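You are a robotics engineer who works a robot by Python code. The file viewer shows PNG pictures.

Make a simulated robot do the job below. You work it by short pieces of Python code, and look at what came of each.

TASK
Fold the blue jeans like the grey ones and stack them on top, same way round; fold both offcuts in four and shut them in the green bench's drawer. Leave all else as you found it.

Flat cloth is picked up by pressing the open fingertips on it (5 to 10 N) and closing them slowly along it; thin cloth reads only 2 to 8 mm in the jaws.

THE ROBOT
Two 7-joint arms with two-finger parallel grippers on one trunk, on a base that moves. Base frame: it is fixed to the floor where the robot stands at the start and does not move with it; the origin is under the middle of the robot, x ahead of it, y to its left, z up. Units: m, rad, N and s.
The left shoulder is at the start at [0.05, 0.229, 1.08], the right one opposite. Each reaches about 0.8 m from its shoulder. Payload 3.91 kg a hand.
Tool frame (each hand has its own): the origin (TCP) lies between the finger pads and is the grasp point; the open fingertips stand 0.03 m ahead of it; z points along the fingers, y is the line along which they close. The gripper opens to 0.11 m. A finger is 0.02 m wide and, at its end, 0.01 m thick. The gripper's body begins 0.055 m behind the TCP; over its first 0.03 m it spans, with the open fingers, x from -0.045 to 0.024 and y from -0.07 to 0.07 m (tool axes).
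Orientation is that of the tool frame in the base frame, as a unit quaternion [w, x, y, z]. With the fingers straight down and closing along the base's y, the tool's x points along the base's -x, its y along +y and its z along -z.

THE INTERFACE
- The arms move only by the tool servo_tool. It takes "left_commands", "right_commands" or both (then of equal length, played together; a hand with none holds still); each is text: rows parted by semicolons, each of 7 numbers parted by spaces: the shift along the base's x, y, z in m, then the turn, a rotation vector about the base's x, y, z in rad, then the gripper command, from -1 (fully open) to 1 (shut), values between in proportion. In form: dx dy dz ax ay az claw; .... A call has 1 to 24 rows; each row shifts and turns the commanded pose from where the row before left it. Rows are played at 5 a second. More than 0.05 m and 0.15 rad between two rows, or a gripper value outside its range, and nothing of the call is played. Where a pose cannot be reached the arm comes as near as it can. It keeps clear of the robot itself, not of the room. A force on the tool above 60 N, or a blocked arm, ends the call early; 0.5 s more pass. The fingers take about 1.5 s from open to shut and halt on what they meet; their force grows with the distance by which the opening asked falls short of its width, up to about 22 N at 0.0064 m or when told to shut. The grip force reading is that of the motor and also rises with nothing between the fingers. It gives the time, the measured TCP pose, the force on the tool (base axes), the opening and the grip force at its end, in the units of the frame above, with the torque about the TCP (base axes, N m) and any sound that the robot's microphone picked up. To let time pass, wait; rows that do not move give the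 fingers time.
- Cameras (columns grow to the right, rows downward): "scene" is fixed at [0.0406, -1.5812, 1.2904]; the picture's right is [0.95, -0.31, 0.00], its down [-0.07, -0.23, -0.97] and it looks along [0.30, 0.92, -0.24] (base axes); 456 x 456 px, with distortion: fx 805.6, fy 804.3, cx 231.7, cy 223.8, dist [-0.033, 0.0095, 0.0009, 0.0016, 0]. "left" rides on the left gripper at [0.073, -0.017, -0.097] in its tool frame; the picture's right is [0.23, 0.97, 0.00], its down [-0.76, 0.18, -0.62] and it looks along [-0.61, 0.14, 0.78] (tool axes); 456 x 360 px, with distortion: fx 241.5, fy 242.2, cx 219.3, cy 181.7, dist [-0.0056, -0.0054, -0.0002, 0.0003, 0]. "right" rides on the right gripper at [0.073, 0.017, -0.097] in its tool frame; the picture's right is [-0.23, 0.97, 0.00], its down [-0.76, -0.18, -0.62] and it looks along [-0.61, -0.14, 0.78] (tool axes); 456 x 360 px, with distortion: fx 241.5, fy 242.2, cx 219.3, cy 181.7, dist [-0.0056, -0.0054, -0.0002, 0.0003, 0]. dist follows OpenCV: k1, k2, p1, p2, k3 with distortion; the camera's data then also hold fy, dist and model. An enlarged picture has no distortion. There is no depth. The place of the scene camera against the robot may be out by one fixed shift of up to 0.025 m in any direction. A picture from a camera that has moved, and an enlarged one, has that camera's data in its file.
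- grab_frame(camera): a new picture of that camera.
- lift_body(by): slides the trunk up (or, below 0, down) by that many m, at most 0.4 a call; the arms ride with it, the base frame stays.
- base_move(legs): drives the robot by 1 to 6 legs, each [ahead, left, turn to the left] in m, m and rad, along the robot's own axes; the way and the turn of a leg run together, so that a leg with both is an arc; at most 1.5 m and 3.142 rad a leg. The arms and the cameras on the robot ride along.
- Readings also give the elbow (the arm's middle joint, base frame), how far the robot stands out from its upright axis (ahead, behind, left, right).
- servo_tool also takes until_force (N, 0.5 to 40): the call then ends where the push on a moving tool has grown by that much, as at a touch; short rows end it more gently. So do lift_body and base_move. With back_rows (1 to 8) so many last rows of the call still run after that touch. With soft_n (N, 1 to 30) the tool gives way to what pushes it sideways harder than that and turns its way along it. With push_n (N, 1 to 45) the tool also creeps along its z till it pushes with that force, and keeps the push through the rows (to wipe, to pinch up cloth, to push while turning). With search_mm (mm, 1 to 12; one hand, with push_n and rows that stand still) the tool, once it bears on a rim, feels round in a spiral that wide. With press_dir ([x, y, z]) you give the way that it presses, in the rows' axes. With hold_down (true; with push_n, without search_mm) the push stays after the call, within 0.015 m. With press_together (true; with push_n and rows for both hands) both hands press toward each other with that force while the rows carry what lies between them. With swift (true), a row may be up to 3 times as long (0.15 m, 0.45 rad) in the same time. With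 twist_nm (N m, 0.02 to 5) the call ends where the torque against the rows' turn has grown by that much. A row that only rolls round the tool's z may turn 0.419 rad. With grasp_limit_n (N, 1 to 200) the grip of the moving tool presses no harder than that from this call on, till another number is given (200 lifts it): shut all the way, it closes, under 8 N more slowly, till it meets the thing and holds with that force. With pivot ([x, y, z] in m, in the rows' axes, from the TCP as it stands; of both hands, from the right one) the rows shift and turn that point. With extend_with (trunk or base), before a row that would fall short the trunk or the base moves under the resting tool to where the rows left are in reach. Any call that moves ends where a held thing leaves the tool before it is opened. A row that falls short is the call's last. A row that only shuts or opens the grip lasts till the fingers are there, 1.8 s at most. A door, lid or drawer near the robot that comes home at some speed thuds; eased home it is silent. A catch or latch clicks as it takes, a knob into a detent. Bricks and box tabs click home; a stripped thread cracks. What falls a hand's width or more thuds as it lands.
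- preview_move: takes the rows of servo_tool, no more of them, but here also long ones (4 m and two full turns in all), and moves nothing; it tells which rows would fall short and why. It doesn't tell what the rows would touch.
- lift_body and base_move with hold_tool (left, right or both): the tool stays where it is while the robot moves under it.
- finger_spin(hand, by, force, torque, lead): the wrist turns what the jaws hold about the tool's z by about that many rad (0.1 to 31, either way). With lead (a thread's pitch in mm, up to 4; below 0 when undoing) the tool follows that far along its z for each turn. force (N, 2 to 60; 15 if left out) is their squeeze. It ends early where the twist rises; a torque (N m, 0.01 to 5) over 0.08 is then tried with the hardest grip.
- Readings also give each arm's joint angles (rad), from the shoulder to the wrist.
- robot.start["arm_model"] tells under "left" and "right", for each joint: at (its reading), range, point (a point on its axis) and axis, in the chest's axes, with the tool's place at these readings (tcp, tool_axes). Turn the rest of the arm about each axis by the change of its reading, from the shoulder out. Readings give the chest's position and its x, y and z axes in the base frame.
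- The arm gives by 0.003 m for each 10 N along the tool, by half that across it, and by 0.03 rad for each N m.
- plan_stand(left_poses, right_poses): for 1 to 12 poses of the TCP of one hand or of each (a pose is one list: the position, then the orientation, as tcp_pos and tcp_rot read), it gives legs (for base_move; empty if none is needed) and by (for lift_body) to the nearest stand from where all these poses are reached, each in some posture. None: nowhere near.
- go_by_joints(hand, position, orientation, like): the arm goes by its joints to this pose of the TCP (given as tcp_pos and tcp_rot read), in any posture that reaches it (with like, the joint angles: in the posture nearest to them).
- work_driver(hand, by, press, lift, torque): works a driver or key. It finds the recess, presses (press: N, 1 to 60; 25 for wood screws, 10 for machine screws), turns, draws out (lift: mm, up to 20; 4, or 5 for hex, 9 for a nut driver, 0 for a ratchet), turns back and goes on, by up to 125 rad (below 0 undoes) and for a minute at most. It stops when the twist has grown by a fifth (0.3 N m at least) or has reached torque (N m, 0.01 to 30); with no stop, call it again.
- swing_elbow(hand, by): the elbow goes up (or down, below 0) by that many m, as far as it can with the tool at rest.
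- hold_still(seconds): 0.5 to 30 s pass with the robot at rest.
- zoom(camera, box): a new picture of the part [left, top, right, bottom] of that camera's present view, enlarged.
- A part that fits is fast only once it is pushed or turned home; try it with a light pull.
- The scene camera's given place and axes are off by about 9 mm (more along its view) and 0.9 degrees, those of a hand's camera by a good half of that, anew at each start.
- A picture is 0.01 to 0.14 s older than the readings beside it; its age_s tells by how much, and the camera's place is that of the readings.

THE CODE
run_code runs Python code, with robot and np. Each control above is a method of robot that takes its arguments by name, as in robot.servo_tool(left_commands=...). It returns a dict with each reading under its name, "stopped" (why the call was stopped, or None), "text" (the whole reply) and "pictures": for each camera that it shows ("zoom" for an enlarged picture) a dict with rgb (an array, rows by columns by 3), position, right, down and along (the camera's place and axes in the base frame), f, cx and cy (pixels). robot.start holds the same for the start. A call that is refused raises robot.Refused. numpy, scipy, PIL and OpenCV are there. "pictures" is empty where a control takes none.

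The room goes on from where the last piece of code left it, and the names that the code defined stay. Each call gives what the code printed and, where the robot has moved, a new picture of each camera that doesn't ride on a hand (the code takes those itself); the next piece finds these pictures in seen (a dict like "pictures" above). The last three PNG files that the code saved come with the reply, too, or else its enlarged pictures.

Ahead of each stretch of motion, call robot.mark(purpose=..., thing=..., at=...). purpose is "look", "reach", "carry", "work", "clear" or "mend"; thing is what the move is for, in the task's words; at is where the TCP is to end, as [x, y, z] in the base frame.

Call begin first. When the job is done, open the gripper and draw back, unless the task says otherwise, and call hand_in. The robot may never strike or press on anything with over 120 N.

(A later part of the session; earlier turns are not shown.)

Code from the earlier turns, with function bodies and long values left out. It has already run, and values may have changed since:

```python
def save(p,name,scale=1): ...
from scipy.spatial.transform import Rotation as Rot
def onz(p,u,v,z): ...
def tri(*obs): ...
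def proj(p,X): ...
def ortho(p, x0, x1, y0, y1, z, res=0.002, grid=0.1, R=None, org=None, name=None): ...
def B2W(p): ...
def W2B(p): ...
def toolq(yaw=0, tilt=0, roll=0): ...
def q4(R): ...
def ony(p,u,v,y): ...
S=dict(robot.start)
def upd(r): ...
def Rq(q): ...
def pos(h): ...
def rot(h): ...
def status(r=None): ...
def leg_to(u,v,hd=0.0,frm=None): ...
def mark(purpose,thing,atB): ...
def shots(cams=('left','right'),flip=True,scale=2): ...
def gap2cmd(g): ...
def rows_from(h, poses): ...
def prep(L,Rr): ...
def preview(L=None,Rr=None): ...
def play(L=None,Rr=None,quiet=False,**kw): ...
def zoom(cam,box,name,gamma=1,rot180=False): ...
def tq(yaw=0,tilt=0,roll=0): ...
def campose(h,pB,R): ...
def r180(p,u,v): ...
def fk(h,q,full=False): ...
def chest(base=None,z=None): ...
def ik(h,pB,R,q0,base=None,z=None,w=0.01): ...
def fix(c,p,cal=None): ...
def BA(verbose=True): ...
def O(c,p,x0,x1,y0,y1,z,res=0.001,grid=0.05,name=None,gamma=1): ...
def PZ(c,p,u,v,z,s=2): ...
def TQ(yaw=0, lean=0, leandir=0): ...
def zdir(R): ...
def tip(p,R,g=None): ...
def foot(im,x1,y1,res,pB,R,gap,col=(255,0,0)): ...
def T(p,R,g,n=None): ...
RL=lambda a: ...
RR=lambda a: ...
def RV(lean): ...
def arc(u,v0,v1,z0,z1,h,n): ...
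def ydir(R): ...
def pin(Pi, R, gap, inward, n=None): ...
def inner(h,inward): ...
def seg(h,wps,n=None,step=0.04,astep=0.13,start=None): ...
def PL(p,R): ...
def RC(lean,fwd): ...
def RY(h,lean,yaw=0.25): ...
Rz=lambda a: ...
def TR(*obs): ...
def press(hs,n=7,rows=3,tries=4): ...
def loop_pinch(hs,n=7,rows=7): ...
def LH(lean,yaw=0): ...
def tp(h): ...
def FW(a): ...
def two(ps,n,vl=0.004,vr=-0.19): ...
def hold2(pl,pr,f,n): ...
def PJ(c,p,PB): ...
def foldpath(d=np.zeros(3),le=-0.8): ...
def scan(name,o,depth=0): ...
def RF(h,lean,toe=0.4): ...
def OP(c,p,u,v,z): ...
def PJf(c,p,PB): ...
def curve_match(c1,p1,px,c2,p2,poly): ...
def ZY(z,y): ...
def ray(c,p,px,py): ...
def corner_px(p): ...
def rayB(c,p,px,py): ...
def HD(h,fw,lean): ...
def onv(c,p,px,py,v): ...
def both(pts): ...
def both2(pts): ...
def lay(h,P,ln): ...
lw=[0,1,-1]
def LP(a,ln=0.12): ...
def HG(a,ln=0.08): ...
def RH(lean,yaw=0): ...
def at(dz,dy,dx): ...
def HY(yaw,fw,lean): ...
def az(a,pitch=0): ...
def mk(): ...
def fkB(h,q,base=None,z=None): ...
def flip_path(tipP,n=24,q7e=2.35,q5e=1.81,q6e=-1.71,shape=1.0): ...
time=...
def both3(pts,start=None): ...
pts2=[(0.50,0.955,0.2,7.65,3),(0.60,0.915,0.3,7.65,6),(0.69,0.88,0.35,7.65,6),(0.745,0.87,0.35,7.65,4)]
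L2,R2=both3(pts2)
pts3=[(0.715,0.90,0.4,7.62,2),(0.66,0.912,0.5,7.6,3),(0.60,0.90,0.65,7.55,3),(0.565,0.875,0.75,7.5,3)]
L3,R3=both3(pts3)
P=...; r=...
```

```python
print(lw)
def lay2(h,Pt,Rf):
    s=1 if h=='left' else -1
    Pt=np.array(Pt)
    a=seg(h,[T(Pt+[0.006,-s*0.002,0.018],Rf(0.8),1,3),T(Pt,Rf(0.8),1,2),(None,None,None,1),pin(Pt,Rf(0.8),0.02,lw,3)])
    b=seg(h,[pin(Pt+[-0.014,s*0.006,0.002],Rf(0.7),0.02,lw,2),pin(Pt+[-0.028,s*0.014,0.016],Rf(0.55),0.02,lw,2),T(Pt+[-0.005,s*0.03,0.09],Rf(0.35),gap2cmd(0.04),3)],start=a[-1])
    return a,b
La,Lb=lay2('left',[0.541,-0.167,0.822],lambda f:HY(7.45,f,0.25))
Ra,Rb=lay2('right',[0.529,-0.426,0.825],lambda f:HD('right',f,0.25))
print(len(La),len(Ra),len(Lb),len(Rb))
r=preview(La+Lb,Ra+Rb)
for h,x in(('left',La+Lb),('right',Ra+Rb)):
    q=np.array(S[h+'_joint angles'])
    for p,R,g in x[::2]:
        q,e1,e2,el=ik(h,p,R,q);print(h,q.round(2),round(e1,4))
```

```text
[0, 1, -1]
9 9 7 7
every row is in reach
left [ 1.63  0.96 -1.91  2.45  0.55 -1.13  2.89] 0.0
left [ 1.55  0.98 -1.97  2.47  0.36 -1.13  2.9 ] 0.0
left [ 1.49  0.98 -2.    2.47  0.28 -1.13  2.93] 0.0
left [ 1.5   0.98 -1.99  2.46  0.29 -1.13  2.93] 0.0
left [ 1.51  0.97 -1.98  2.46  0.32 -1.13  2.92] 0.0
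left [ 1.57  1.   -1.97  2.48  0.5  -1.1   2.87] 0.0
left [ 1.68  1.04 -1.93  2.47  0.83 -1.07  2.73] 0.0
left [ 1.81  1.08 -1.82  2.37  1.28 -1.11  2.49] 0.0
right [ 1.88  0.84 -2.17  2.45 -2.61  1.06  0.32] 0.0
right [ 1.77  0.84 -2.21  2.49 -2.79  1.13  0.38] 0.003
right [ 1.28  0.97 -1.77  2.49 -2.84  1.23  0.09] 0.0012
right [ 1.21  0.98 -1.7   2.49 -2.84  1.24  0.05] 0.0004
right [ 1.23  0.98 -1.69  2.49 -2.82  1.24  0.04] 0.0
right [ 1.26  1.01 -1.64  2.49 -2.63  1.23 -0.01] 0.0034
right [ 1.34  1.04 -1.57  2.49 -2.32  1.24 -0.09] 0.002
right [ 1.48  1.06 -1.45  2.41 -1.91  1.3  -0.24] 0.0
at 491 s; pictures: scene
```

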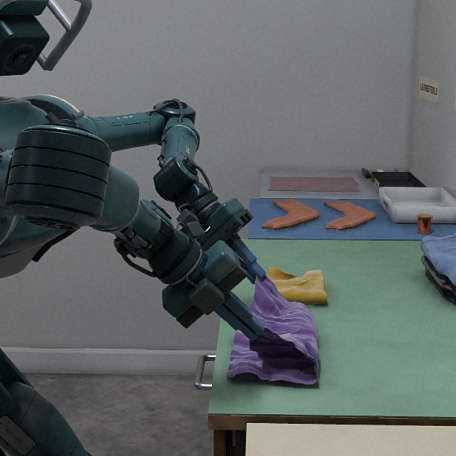

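```python
def lay2(h,Pt,Rf,f0=0.73):
    s=1 if h=='left' else -1
    Pt=np.array(Pt)
    a=seg(h,[T(Pt+[0.006,-s*0.002,0.018],Rf(f0),1,3),T(Pt,Rf(f0),1,2),(None,None,None,1),pin(Pt,Rf(f0),0.02,[-1,0,-1],3)])
    b=seg(h,[pin(Pt+[-0.014,s*0.006,0.002],Rf(f0-0.08),0.02,[-1,0,-1],2),pin(Pt+[-0.028,s*0.014,0.016],Rf(0.5),0.02,[-1,0,-1],2),T(Pt+[-0.0,s*0.02,0.09],Rf(0.35),gap2cmd(0.04),3)],start=a[-1])
    return a,b
La,Lb=lay2('left',[0.541,-0.167,0.822],lambda f:HY(7.45,f,0.25))
Ra,Rb=lay2('right',[0.529,-0.426,0.825],lambda f:HD('right',f,0.25))
r=preview(La+Lb,Ra+Rb)
if 'every row' in r['text']:
    mark('work','purple offcut',[0.52,-0.30,0.845])
    r=play(La,Ra)
    P=shots(('scene','left','right'))
```

```text
every row is in reach
stopped: None | t 493.1 | extra: ["left joints allow a turn about the tool's z of: [6.283, -1.571]", "right joints allow a turn about the tool's z of: [3.84, -3.665]", 'stops so far: 2']
left pos [ 0.5279 -0.164   0.8505] z [ 0.65 -0.25 -0.72] y [-0.62  0.38 -0.69] F [-0.1 -0.1  0.1] gap 0.02 gf 0.0 q [ 1.4   0.99 -1.8   2.44  0.46 -1.15  2.79]
right pos [ 0.5172 -0.4328  0.8522] z [ 0.64  0.24 -0.73] y [0.75 0.   0.66] F [-0.3 -3.5 -2.1] gap 0.0203 gf 0.0 q [ 1.7   0.89 -2.13  2.47 -2.7   1.11  0.28]
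base [ 0.1279 -0.3025] -0.001 chest z 1.08 out [0.43, 0.3, 0.54, 0.53]
at 493 s; pictures: scene, scene.png, left.png, right.png
```

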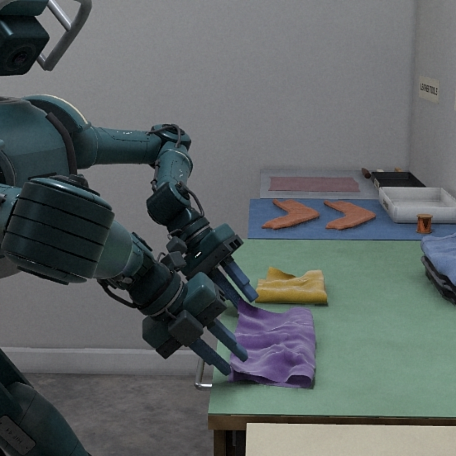

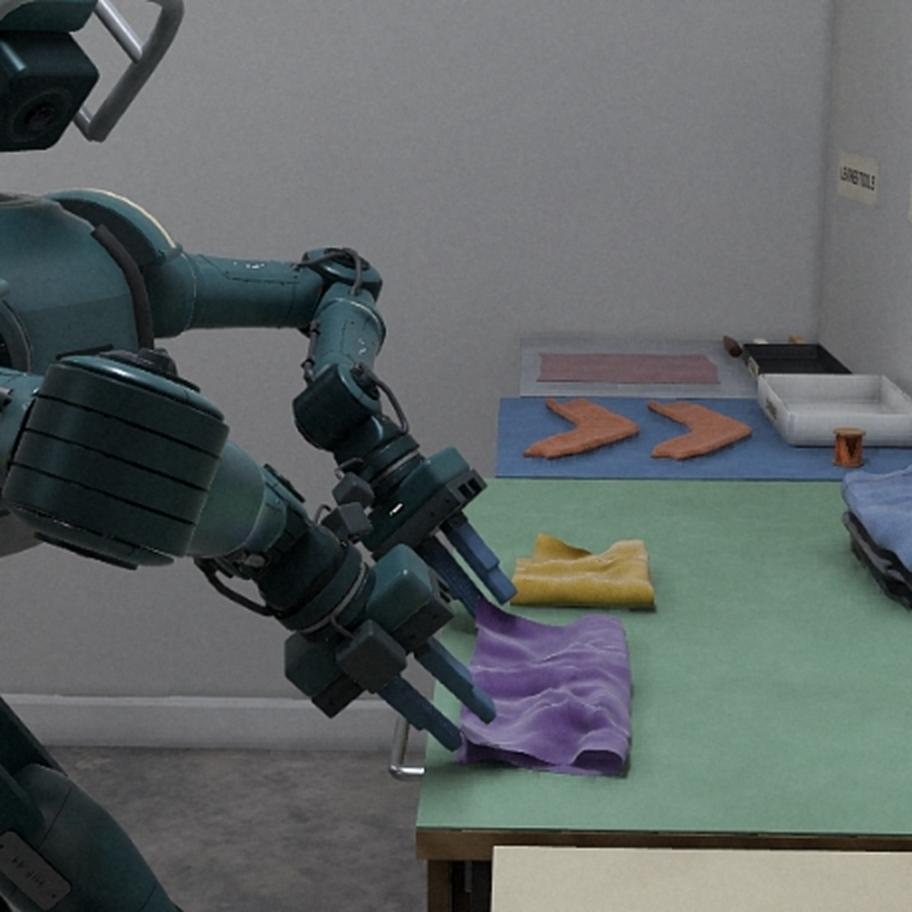

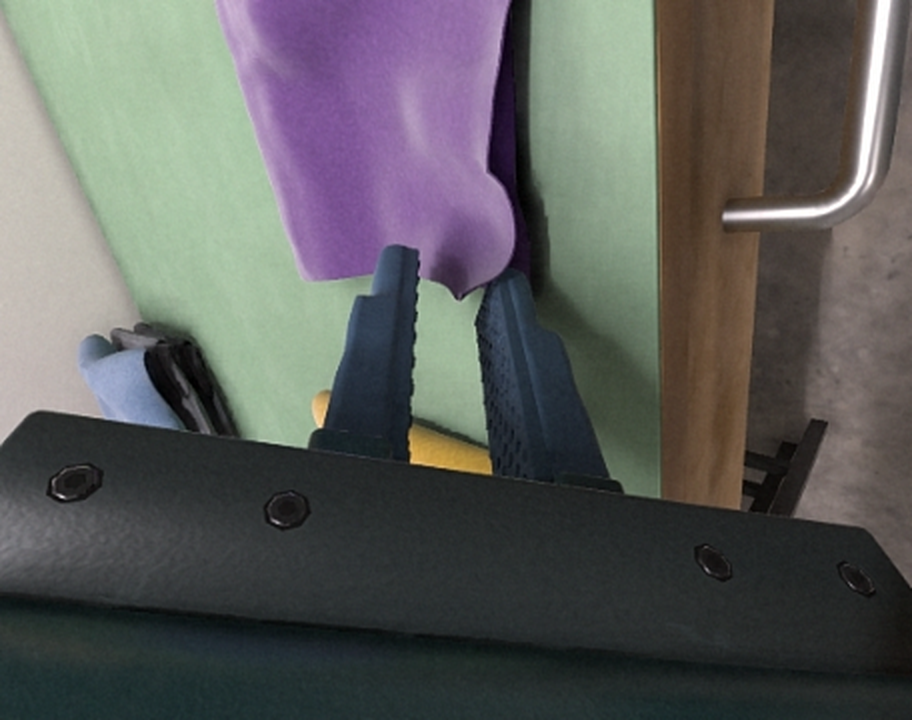

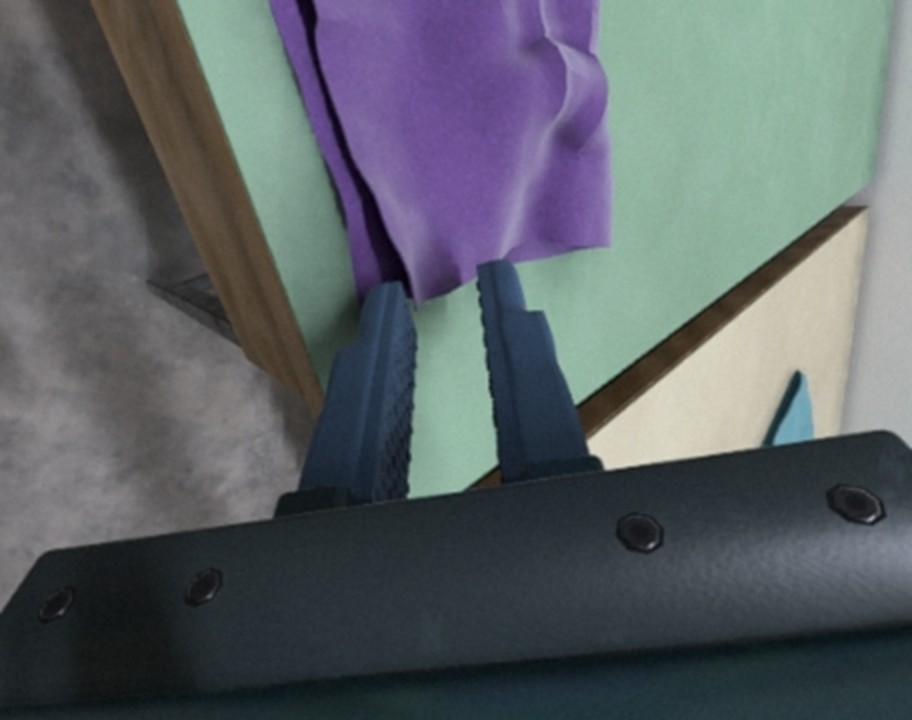

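```python
mark('clear','purple offcut',[0.52,-0.30,0.94])
r=play(Lb,Rb);time.sleep(1.0)
P=shots(('scene','left','right'))
z1=zoom('scene',[215,295,325,405],'z1.png',0.8)
```

```text
stopped: None | t 495.3 | extra: ["left joints allow a turn about the tool's z of: [5.411, -0.524]", "right joints allow a turn about the tool's z of: [3.142, -2.618]", 'stops so far: 2']
left pos [ 0.5307 -0.1399  0.9387] z [ 0.33 -0.25 -0.91] y [-0.83  0.38 -0.4 ] F [-0.4  0.1  0.1] gap 0.0402 gf 0.1 q [ 1.73  1.04 -1.63  2.28  1.44 -1.23  2.4 ]
right pos [ 0.5183 -0.4535  0.9432] z [ 0.34  0.25 -0.91] y [ 0.94 -0.    0.35] F [-0.1 -1.6 -0.6] gap 0.04 gf 0.1 q [ 2.1   0.97 -2.02  2.33 -1.65  1.04 -0.25]
base [ 0.1279 -0.3025] -0.001 chest z 1.0809 out [0.44, 0.3, 0.54, 0.54]
at 495 s; pictures: scene, left.png, right.png, z1.png
```

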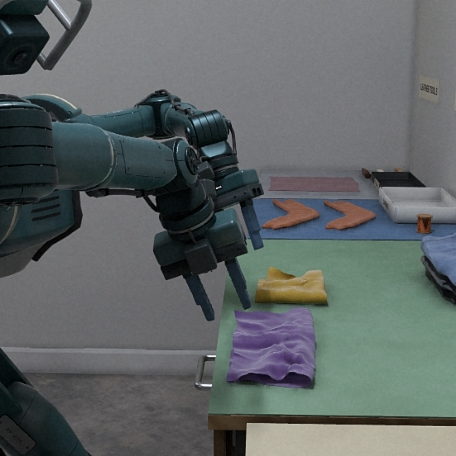

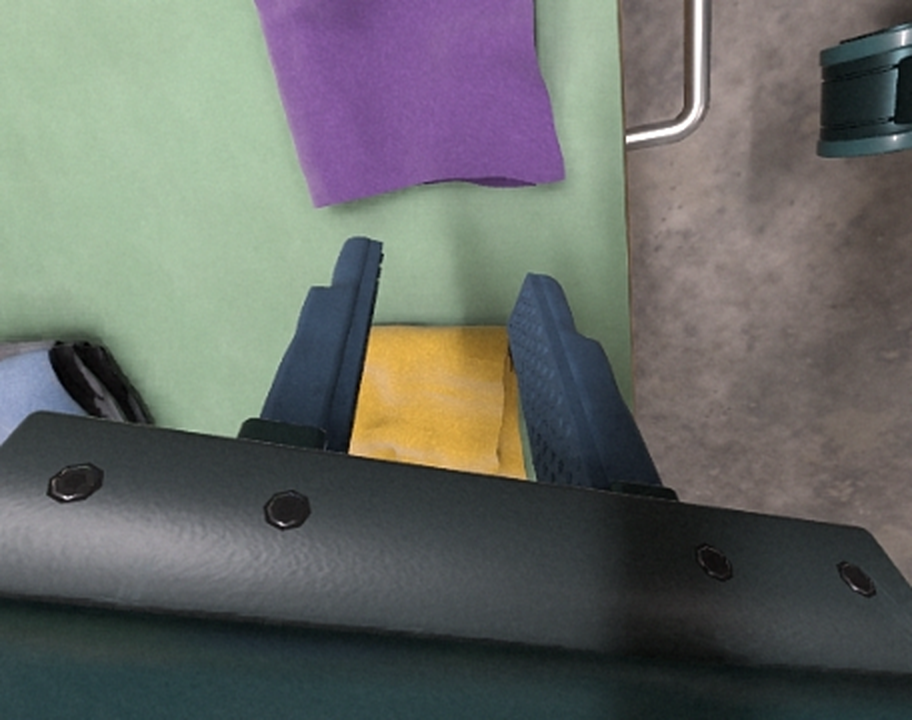

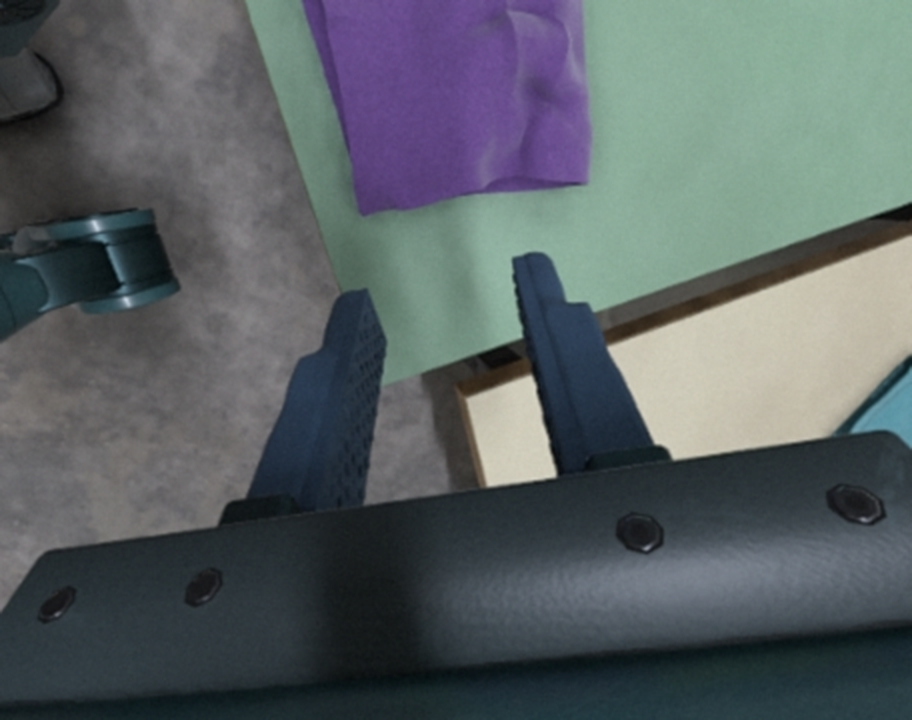

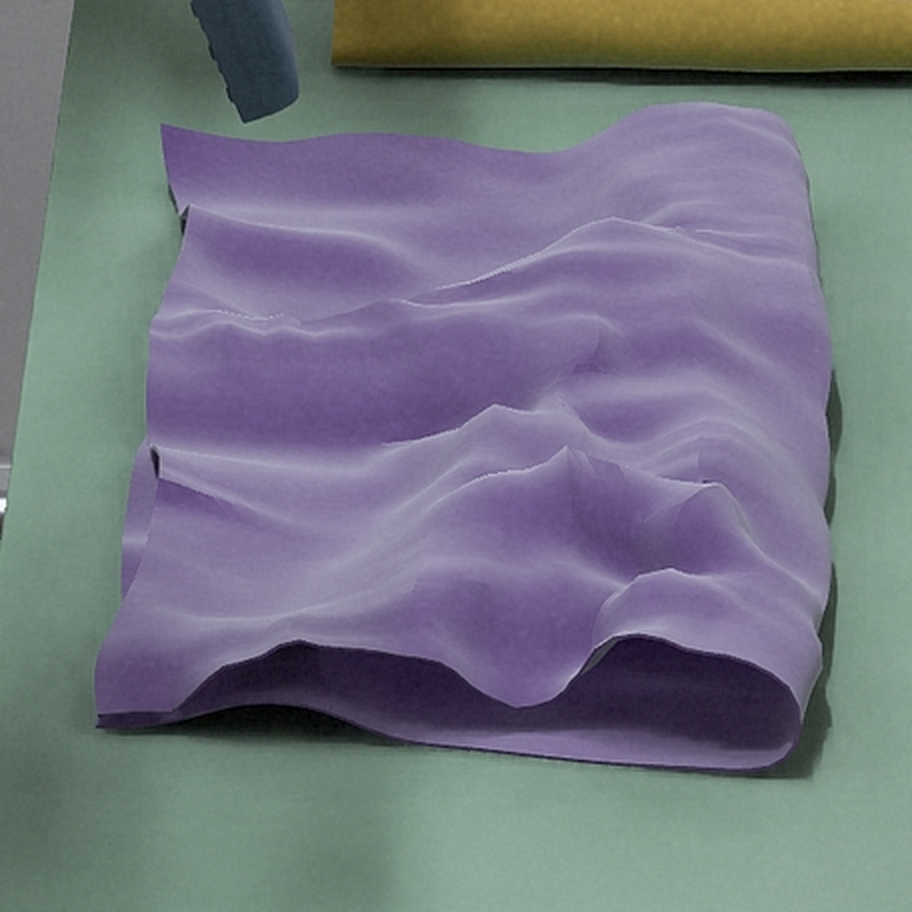

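```python
for nm,c,px in [('NL','left',(564,180)),('FL','left',(315,207)),('NR','right',(361,215)),('FR','right',(588,183))]:
    print(nm,PZ(c,P[c],*px,0.812))
print('edge',PZ('left',P['left'],623,100,0.803),PZ('left',P['left'],631,380,0.803),PZ('right',P['right'],262,50,0.803),PZ('right',P['right'],330,255,0.803))
gs=gap2cmd(0.036)
RLs=HY(7.85,0,0.2);RRs=HD('right',0,0.2)
L=seg('left',[T([0.59,-0.18,0.875],HY(7.8,0.1,0.22),gs,3),T([0.606,-0.19,0.835],RLs,gs,2),T([0.606,-0.19,0.812],RLs,gs,2)])
Rr=seg('right',[T([0.585,-0.41,0.875],HD('right',0.1,0.22),gs,3),T([0.604,-0.40,0.835],RRs,gs,2),T([0.604,-0.40,0.812],RRs,gs,2)])
Ls=seg('left',[T([0.54,-0.19,0.81],RLs,gs,6)],start=L[-1]);Rs=seg('right',[T([0.545,-0.40,0.81],RRs,gs,6)],start=Rr[-1])
r=preview(L+Ls,Rr+Rs)
for h,x in(('left',L+Ls),('right',Rr+Rs)):
    q=np.array(S[h+'_joint angles'])
    for p,R,g in x[::3]:
        q,e1,e2,el=ik(h,p,R,q);print(h,q.round(2),round(e1,4))
```

```text
NL [ 0.52   -0.1603  0.812 ]
FL [ 0.6536 -0.1653  0.812 ]
NR [ 0.5215 -0.4282  0.812 ]
FR [ 0.6429 -0.4404  0.812 ]
edge [ 0.4956 -0.187   0.803 ] [ 0.4947 -0.0572  0.803 ] [ 0.4998 -0.3545  0.803 ] [ 0.5025 -0.4436  0.803 ]
every row is in reach
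left [ 1.71  0.97 -1.64  2.18  1.48 -1.25  2.46] 0.0
left [ 1.65  0.76 -1.65  1.87  1.63 -1.29  2.61] 0.0
left [ 1.56  0.65 -1.69  1.68  1.65 -1.28  2.58] 0.0
left [ 1.54  0.69 -1.71  1.78  1.61 -1.25  2.64] 0.0
left [ 1.55  0.74 -1.72  1.92  1.58 -1.24  2.73] 0.0
right [ 2.04  0.87 -2.01  2.18 -1.55  1.03 -0.31] 0.0
right [ 1.85  0.63 -1.96  1.78 -1.33  1.1  -0.51] 0.0
right [ 1.75  0.56 -1.99  1.67 -1.33  1.07 -0.56] 0.0
right [ 1.78  0.6  -2.01  1.8  -1.38  1.04 -0.47] 0.0
right [ 1.8   0.64 -2.03  1.92 -1.43  1.02 -0.37] 0.0
at 495 s; pictures: scene
```

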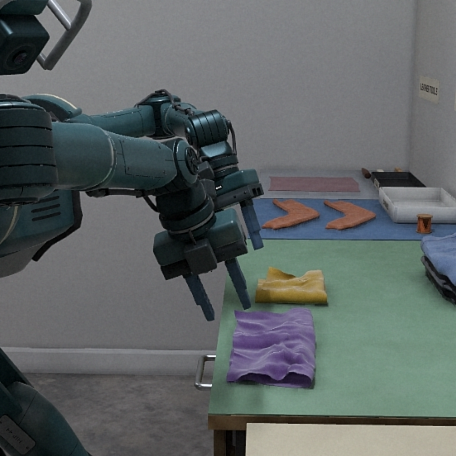

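```python
mark('reach','purple offcut',[0.605,-0.295,0.84])
r=play(L,Rr)
F0={h:W2B(S[h+'_contact_force']) for h in('left','right')}
mark('work','purple offcut',[0.545,-0.295,0.835])
W={h:seg(h,[(None,None,None,4)]) for h in('left','right')}
r=play(W['left'],W['right'],push_n=4,press_dir=[0,0,-1])
print(tp('left'),tp('right'))
P=shots(('scene','left','right'))
```

```text
stopped: None | t 498.0 | extra: ["left joints allow a turn about the tool's z of: [5.585, -0.349]", "right joints allow a turn about the tool's z of: [3.84, -2.443]", 'stops so far: 2']
left pos [ 0.6065 -0.1835  0.8411] z [ 0.   -0.2  -0.98] y [-1.    0.01 -0.01] F [-0.5  0.1  0.2] gap 0.0358 gf 0.1 q [ 1.55  0.65 -1.7   1.68  1.64 -1.25  2.57]
right pos [ 0.6038 -0.4064  0.8416] z [-0.    0.2  -0.98] y [ 1.  0. -0.] F [-0.6 -0.4 -0.1] gap 0.035 gf 0.1 q [ 1.78  0.56 -2.02  1.68 -1.31  1.05 -0.57]
base [ 0.1279 -0.3025] -0.001 chest z 1.0803 out [0.53, 0.3, 0.46, 0.45]
stopped: None | t 499.1 | extra: ["left joints allow a turn about the tool's z of: [5.585, -0.349]", "right joints allow a turn about the tool's z of: [3.84, -2.443]", 'stops so far: 2']
left pos [ 0.6063 -0.1833  0.8352] z [ 0.   -0.2  -0.98] y [-1.    0.01 -0.01] F [-0.2  0.2  1.3] gap 0.0358 gf 0.1 q [ 1.54  0.65 -1.71  1.68  1.63 -1.24  2.57]
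right pos [ 0.6045 -0.4063  0.837 ] z [ 0.    0.2  -0.98] y [1. 0. 0.] F [-1.1 -1.3  4. ] gap 0.0349 gf 0.1 q [ 1.77  0.56 -2.02  1.67 -1.32  1.04 -0.57]
base [ 0.1279 -0.3025] -0.001 chest z 1.0804 out [0.53, 0.3, 0.46, 0.45]
[ 0.6064 -0.1893  0.8058] [ 0.6046 -0.4004  0.8076]
at 499 s; pictures: scene, scene.png, left.png, right.png
```

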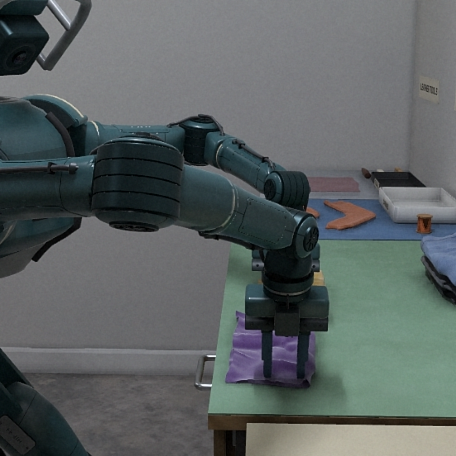

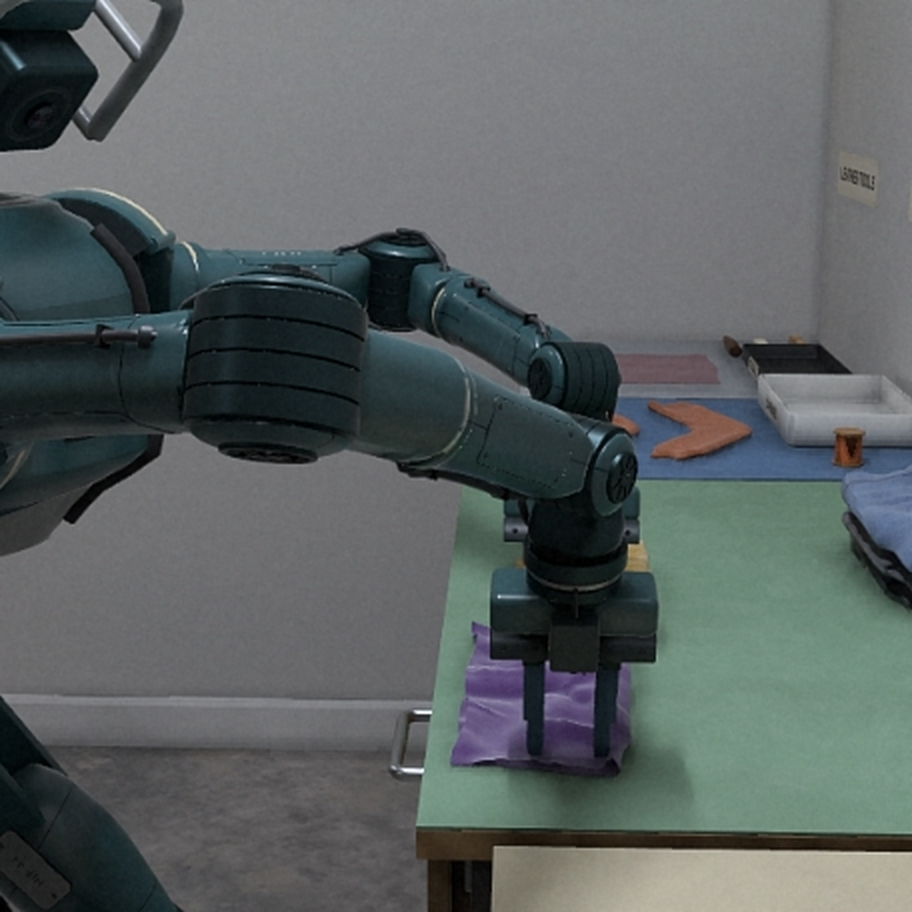

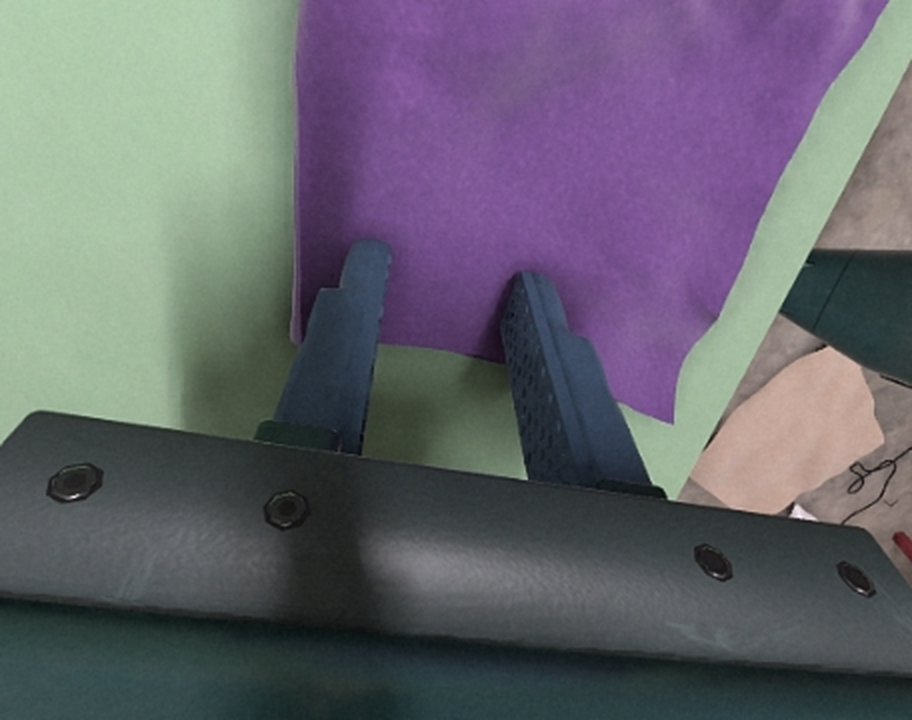

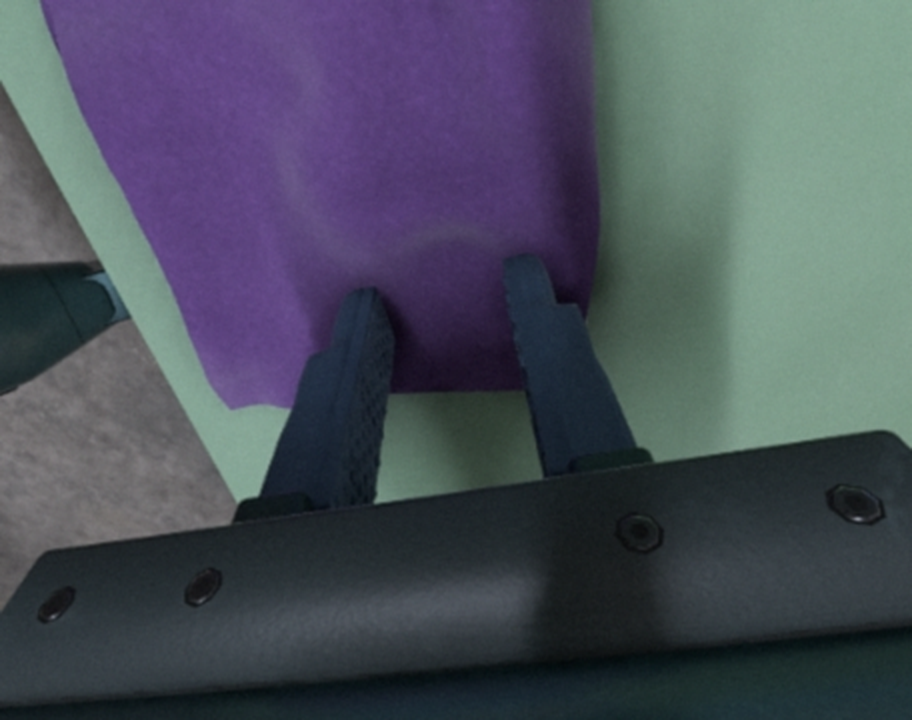

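```python
def shift(h,d,n,pre=0):
    w=([(None,None,None,pre)] if pre else [])+[(pos(h)+np.array(d),None,None,n)]
    return seg(h,w)
r=play(shift('left',[-0.025,0,0],3,2),shift('right',[-0.025,0,0],3,2),push_n=4,press_dir=[0,0,-1])
P=shots(('left','right'))
z1=zoom('scene',[200,295,320,415],'z1.png',0.8)
```

```text
stopped: None | t 500.5 | extra: ["left joints allow a turn about the tool's z of: [5.585, -0.349]", "right joints allow a turn about the tool's z of: [3.665, -2.443]", 'stops so far: 2']
left pos [ 0.5813 -0.1826  0.8349] z [ 0.01 -0.2  -0.98] y [-1.    0.01 -0.01] F [ 0.5 -0.3  4.1] gap 0.0358 gf 0.0 q [ 1.53  0.7  -1.71  1.79  1.6  -1.23  2.64]
right pos [ 0.5798 -0.4063  0.8365] z [ 0.    0.2  -0.98] y [1. 0. 0.] F [ 0.6 -0.6  3.3] gap 0.035 gf 0.9 q [ 1.79  0.59 -2.04  1.78 -1.36  1.02 -0.49]
base [ 0.1279 -0.3025] -0.001 chest z 1.0803 out [0.51, 0.3, 0.48, 0.46]
at 501 s; pictures: scene, left.png, right.png, z1.png
```

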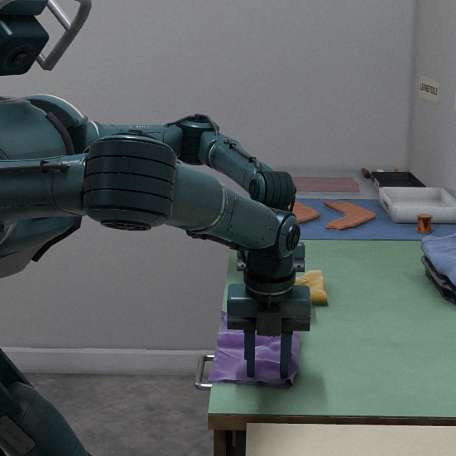

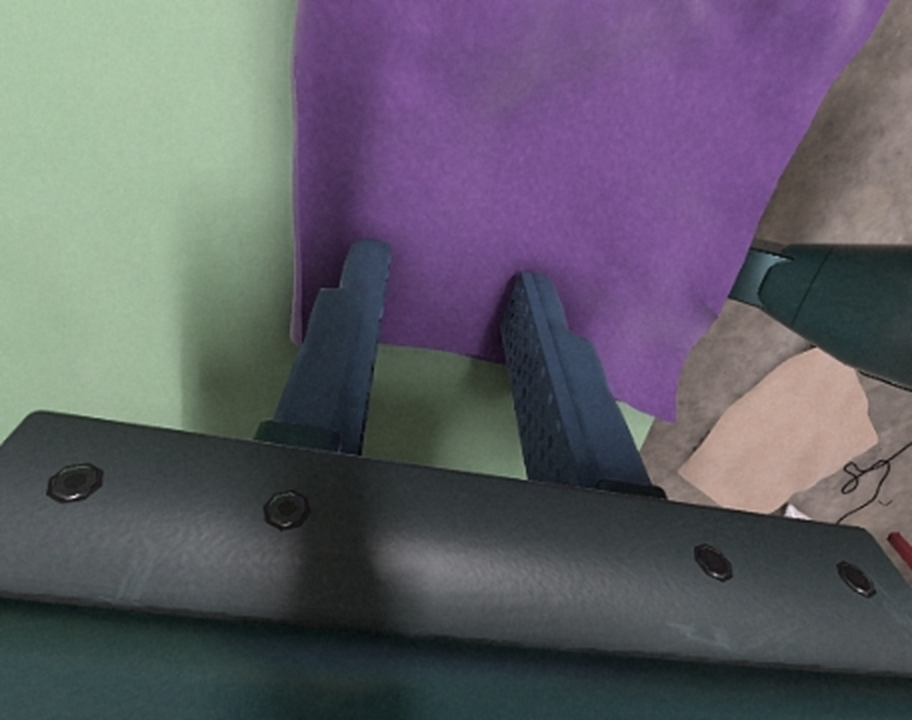

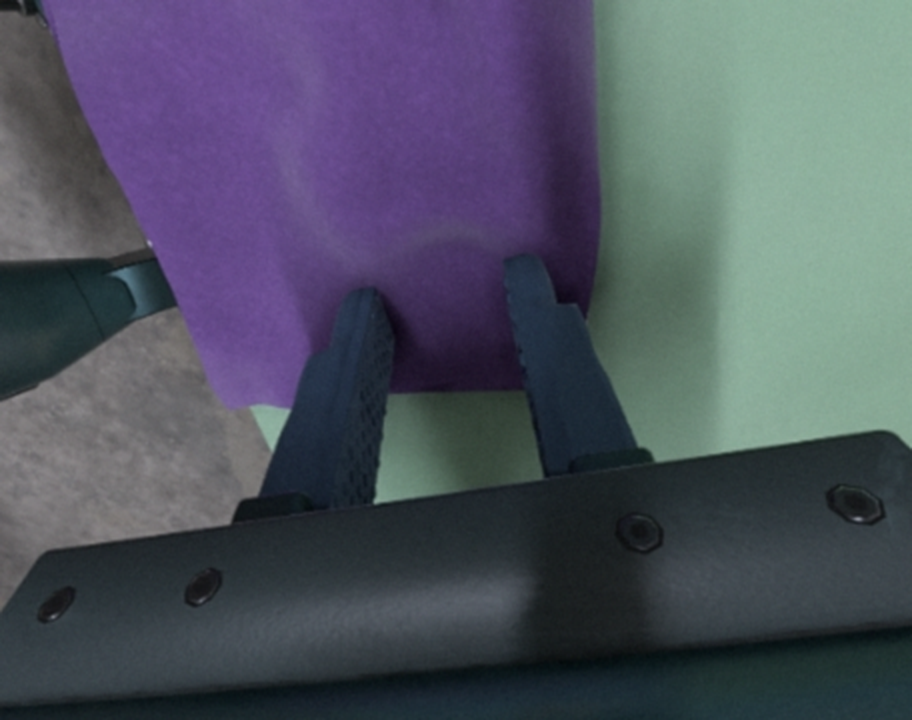

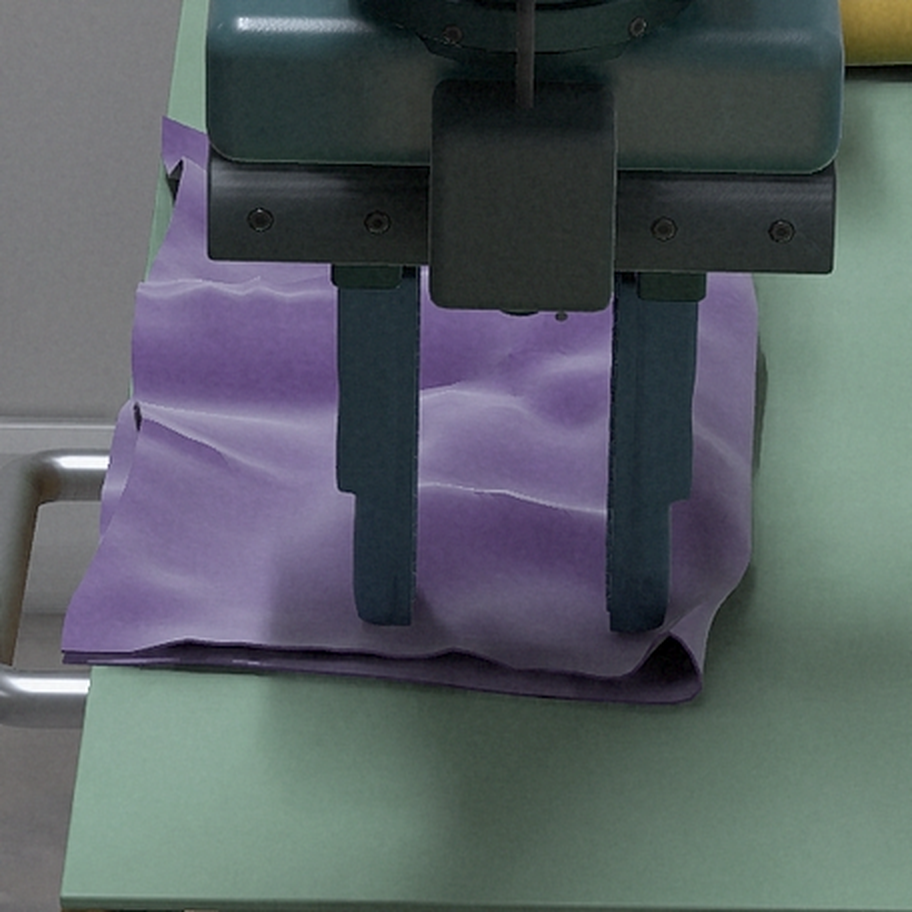

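```python
r=play(shift('left',[-0.034,0,0],4,0),shift('right',[-0.033,0,0],4,0),push_n=4,press_dir=[0,0,-1])
mark('clear','purple offcut',[0.55,-0.295,0.93])
L=seg('left',[(pos('left')+[0,0,0.02],None,None,1),T([0.56,-0.17,0.90],HY(7.7,0.2,0.2),None,3)])
Rr=seg('right',[(pos('right')+[0,0,0.02],None,None,1),T([0.545,-0.41,0.90],HD('right',0.3,0.15),None,3)])
r=play(L,Rr);time.sleep(0.8)
P=shots(('left','right'))
z1=zoom('scene',[180,295,300,415],'z1.png',0.8)
def FR(roll,pitch=0.2,yaw=0):
    # fingers along +u, closing upright at roll 0 (camera on the left); pitch>0 points the tips down
    return Rz(yaw)*FW(-pitch)*Rot.from_rotvec(B2W([1,0,0])*roll)*ZY([1,0,0],[0,0,1])
print(zdir(FR(0)),ydir(FR(0)))
for base in [(0.02,-0.16),(-0.02,-0.16),(0.02,-0.10)]:
  for r0 in [0]:
    q=np.array(S['right_joint angles']);print(base,r0)
    for f in [0.4,0.7,1.0]:
        R=HD('right',f,0.1);q,e1,e2,el=ik('right',tip([0.44,-0.41,0.88],R),R,q,base=base)
    for i in range(7):
        a=np.pi*i/6;R=FR(r0-a,0.15);p=[0.49,-0.295-0.12*np.cos(a),0.805+0.1*np.sin(a)]
        q,e1,e2,el=ik('right',tip(p,R),R,q,base=base);print(' ',q.round(2),round(e1,4),round(e2,3),el.round(2))
```

```text
stopped: None | t 501.7 | extra: ["left joints allow a turn about the tool's z of: [5.585, -0.175]", "right joints allow a turn about the tool's z of: [3.665, -2.618]", 'stops so far: 2']
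left pos [ 0.5479 -0.1829  0.835 ] z [ 0.   -0.2  -0.98] y [-1.    0.01 -0.01] F [0.8 0.1 4.2] gap 0.0358 gf 0.0 q [ 1.53  0.75 -1.72  1.93  1.56 -1.23  2.74]
right pos [ 0.5473 -0.4057  0.8364] z [ 0.    0.2  -0.98] y [1. 0. 0.] F [ 0.2 -0.7  4.7] gap 0.0352 gf 0.6 q [ 1.81  0.63 -2.05  1.92 -1.42  1.   -0.39]
base [ 0.1279 -0.3025] -0.001 chest z 1.0803 out [0.47, 0.3, 0.49, 0.47]
stopped: None | t 503.0 | extra: ["left joints allow a turn about the tool's z of: [5.585, -0.349]", "right joints allow a turn about the tool's z of: [3.142, -2.793]", 'stops so far: 2']
left pos [ 0.5534 -0.1636  0.9267] z [ 0.19 -0.2  -0.96] y [-0.96  0.14 -0.22] F [-0.1  0.5 -0.4] gap 0.0358 gf 0.1 q [ 1.69  0.86 -1.61  2.08  1.55 -1.32  2.64]
right pos [ 0.5354 -0.4162  0.9266] z [ 0.29  0.15 -0.95] y [ 0.96 -0.    0.29] F [-0.2 -2.2 -1. ] gap 0.035 gf 0.1 q [ 2.07  0.72 -2.03  2.19 -1.61  1.07 -0.13]
base [ 0.1279 -0.3025] -0.001 chest z 1.0804 out [0.47, 0.3, 0.51, 0.49]
[ 0.9801 -0.     -0.1987] [0.1987 0.     0.9801]
(0.02, -0.16) 0
  [-0.36 -0.04  0.11  2.18 -2.84  0.42 -1.86] 0.0001 0.001 [-0.02 -0.38  0.78]
  [-0.3  -0.22  0.14  2.32 -2.84  0.63 -2.53] 0.0 0.0 [-0.   -0.33  0.78]
  [-0.27 -0.18  0.06  2.39 -2.84  0.7  -2.98] 0.0107 0.116 [ 0.01 -0.34  0.78]
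  [-0.11  0.28 -0.12  2.41 -2.84  0.86 -2.98] 0.0322 0.347 [ 0.06 -0.47  0.78]
  [ 1.93 -0.01 -2.53  2.25 -2.84  1.82 -1.  ] 0.0001 0.001 [ 0.37 -0.38  1.17]
  [ 1.85 -0.21 -2.55  2.09 -2.72  1.8  -1.44] 0.0 0.0 [ 0.36 -0.31  1.15]
  [ 1.64 -0.2  -2.55  1.93 -2.84  1.84 -2.05] 0.0002 0.002 [ 0.37 -0.32  1.08]
(-0.02, -0.16) 0
  [-0.22 -0.06  0.13  2.08 -2.84  0.45 -1.89] 0.0001 0.001 [-0.02 -0.37  0.77]
  [-0.15 -0.26  0.18  2.21 -2.84  0.67 -2.6 ] 0.0 0.0 [ 0.01 -0.31  0.78]
  [-0.13 -0.17  0.08  2.27 -2.84  0.72 -2.98] 0.0108 0.126 [ 0.01 -0.34  0.77]
  [ 0.02  0.27 -0.15  2.28 -2.84  0.85 -2.98] 0.029 0.341 [ 0.05 -0.47  0.78]
  [ 1.96  0.01 -2.55  2.14 -2.84  1.67 -1.02] 0.0014 0.013 [ 0.32 -0.38  1.18]
  [ 1.84 -0.14 -2.55  1.98 -2.79  1.69 -1.52] 0.0 0.0 [ 0.33 -0.33  1.15]
  [ 1.67 -0.17 -2.55  1.83 -2.84  1.71 -2.09] 0.0018 0.018 [ 0.33 -0.32  1.09]
(0.02, -0.1) 0
  [ 2.1   1.84 -2.55  2.26 -2.84  0.34 -0.52] 0.0673 0.404 [ 0.02 -0.63  1.03]
  [ 2.19  1.85 -2.55  2.36 -2.84  0.47 -1.03] 0.0556 0.344 [ 0.02 -0.63  1.02]
  [-0.22 -0.16  0.19  2.41 -2.84  0.78 -2.98] 0.0006 0.007 [ 0.02 -0.28  0.78]
  [-0.19  0.31  0.    2.43 -2.84  0.82 -2.98] 0.022 0.234 [ 0.03 -0.42  0.79]
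  [ 0.2   0.71 -0.4   2.42 -2.84  1.09 -2.98] 0.0388 0.423 [ 0.14 -0.53  0.85]
  [ 1.82 -0.   -2.55  2.2  -2.84  1.85 -1.52] 0.0075 0.064 [ 0.37 -0.32  1.14]
  [ 1.67 -0.06 -2.55  2.04 -2.84  1.86 -2.05] 0.0107 0.097 [ 0.38 -0.3   1.09]
at 503 s; pictures: scene, left.png, right.png, z1.png
```

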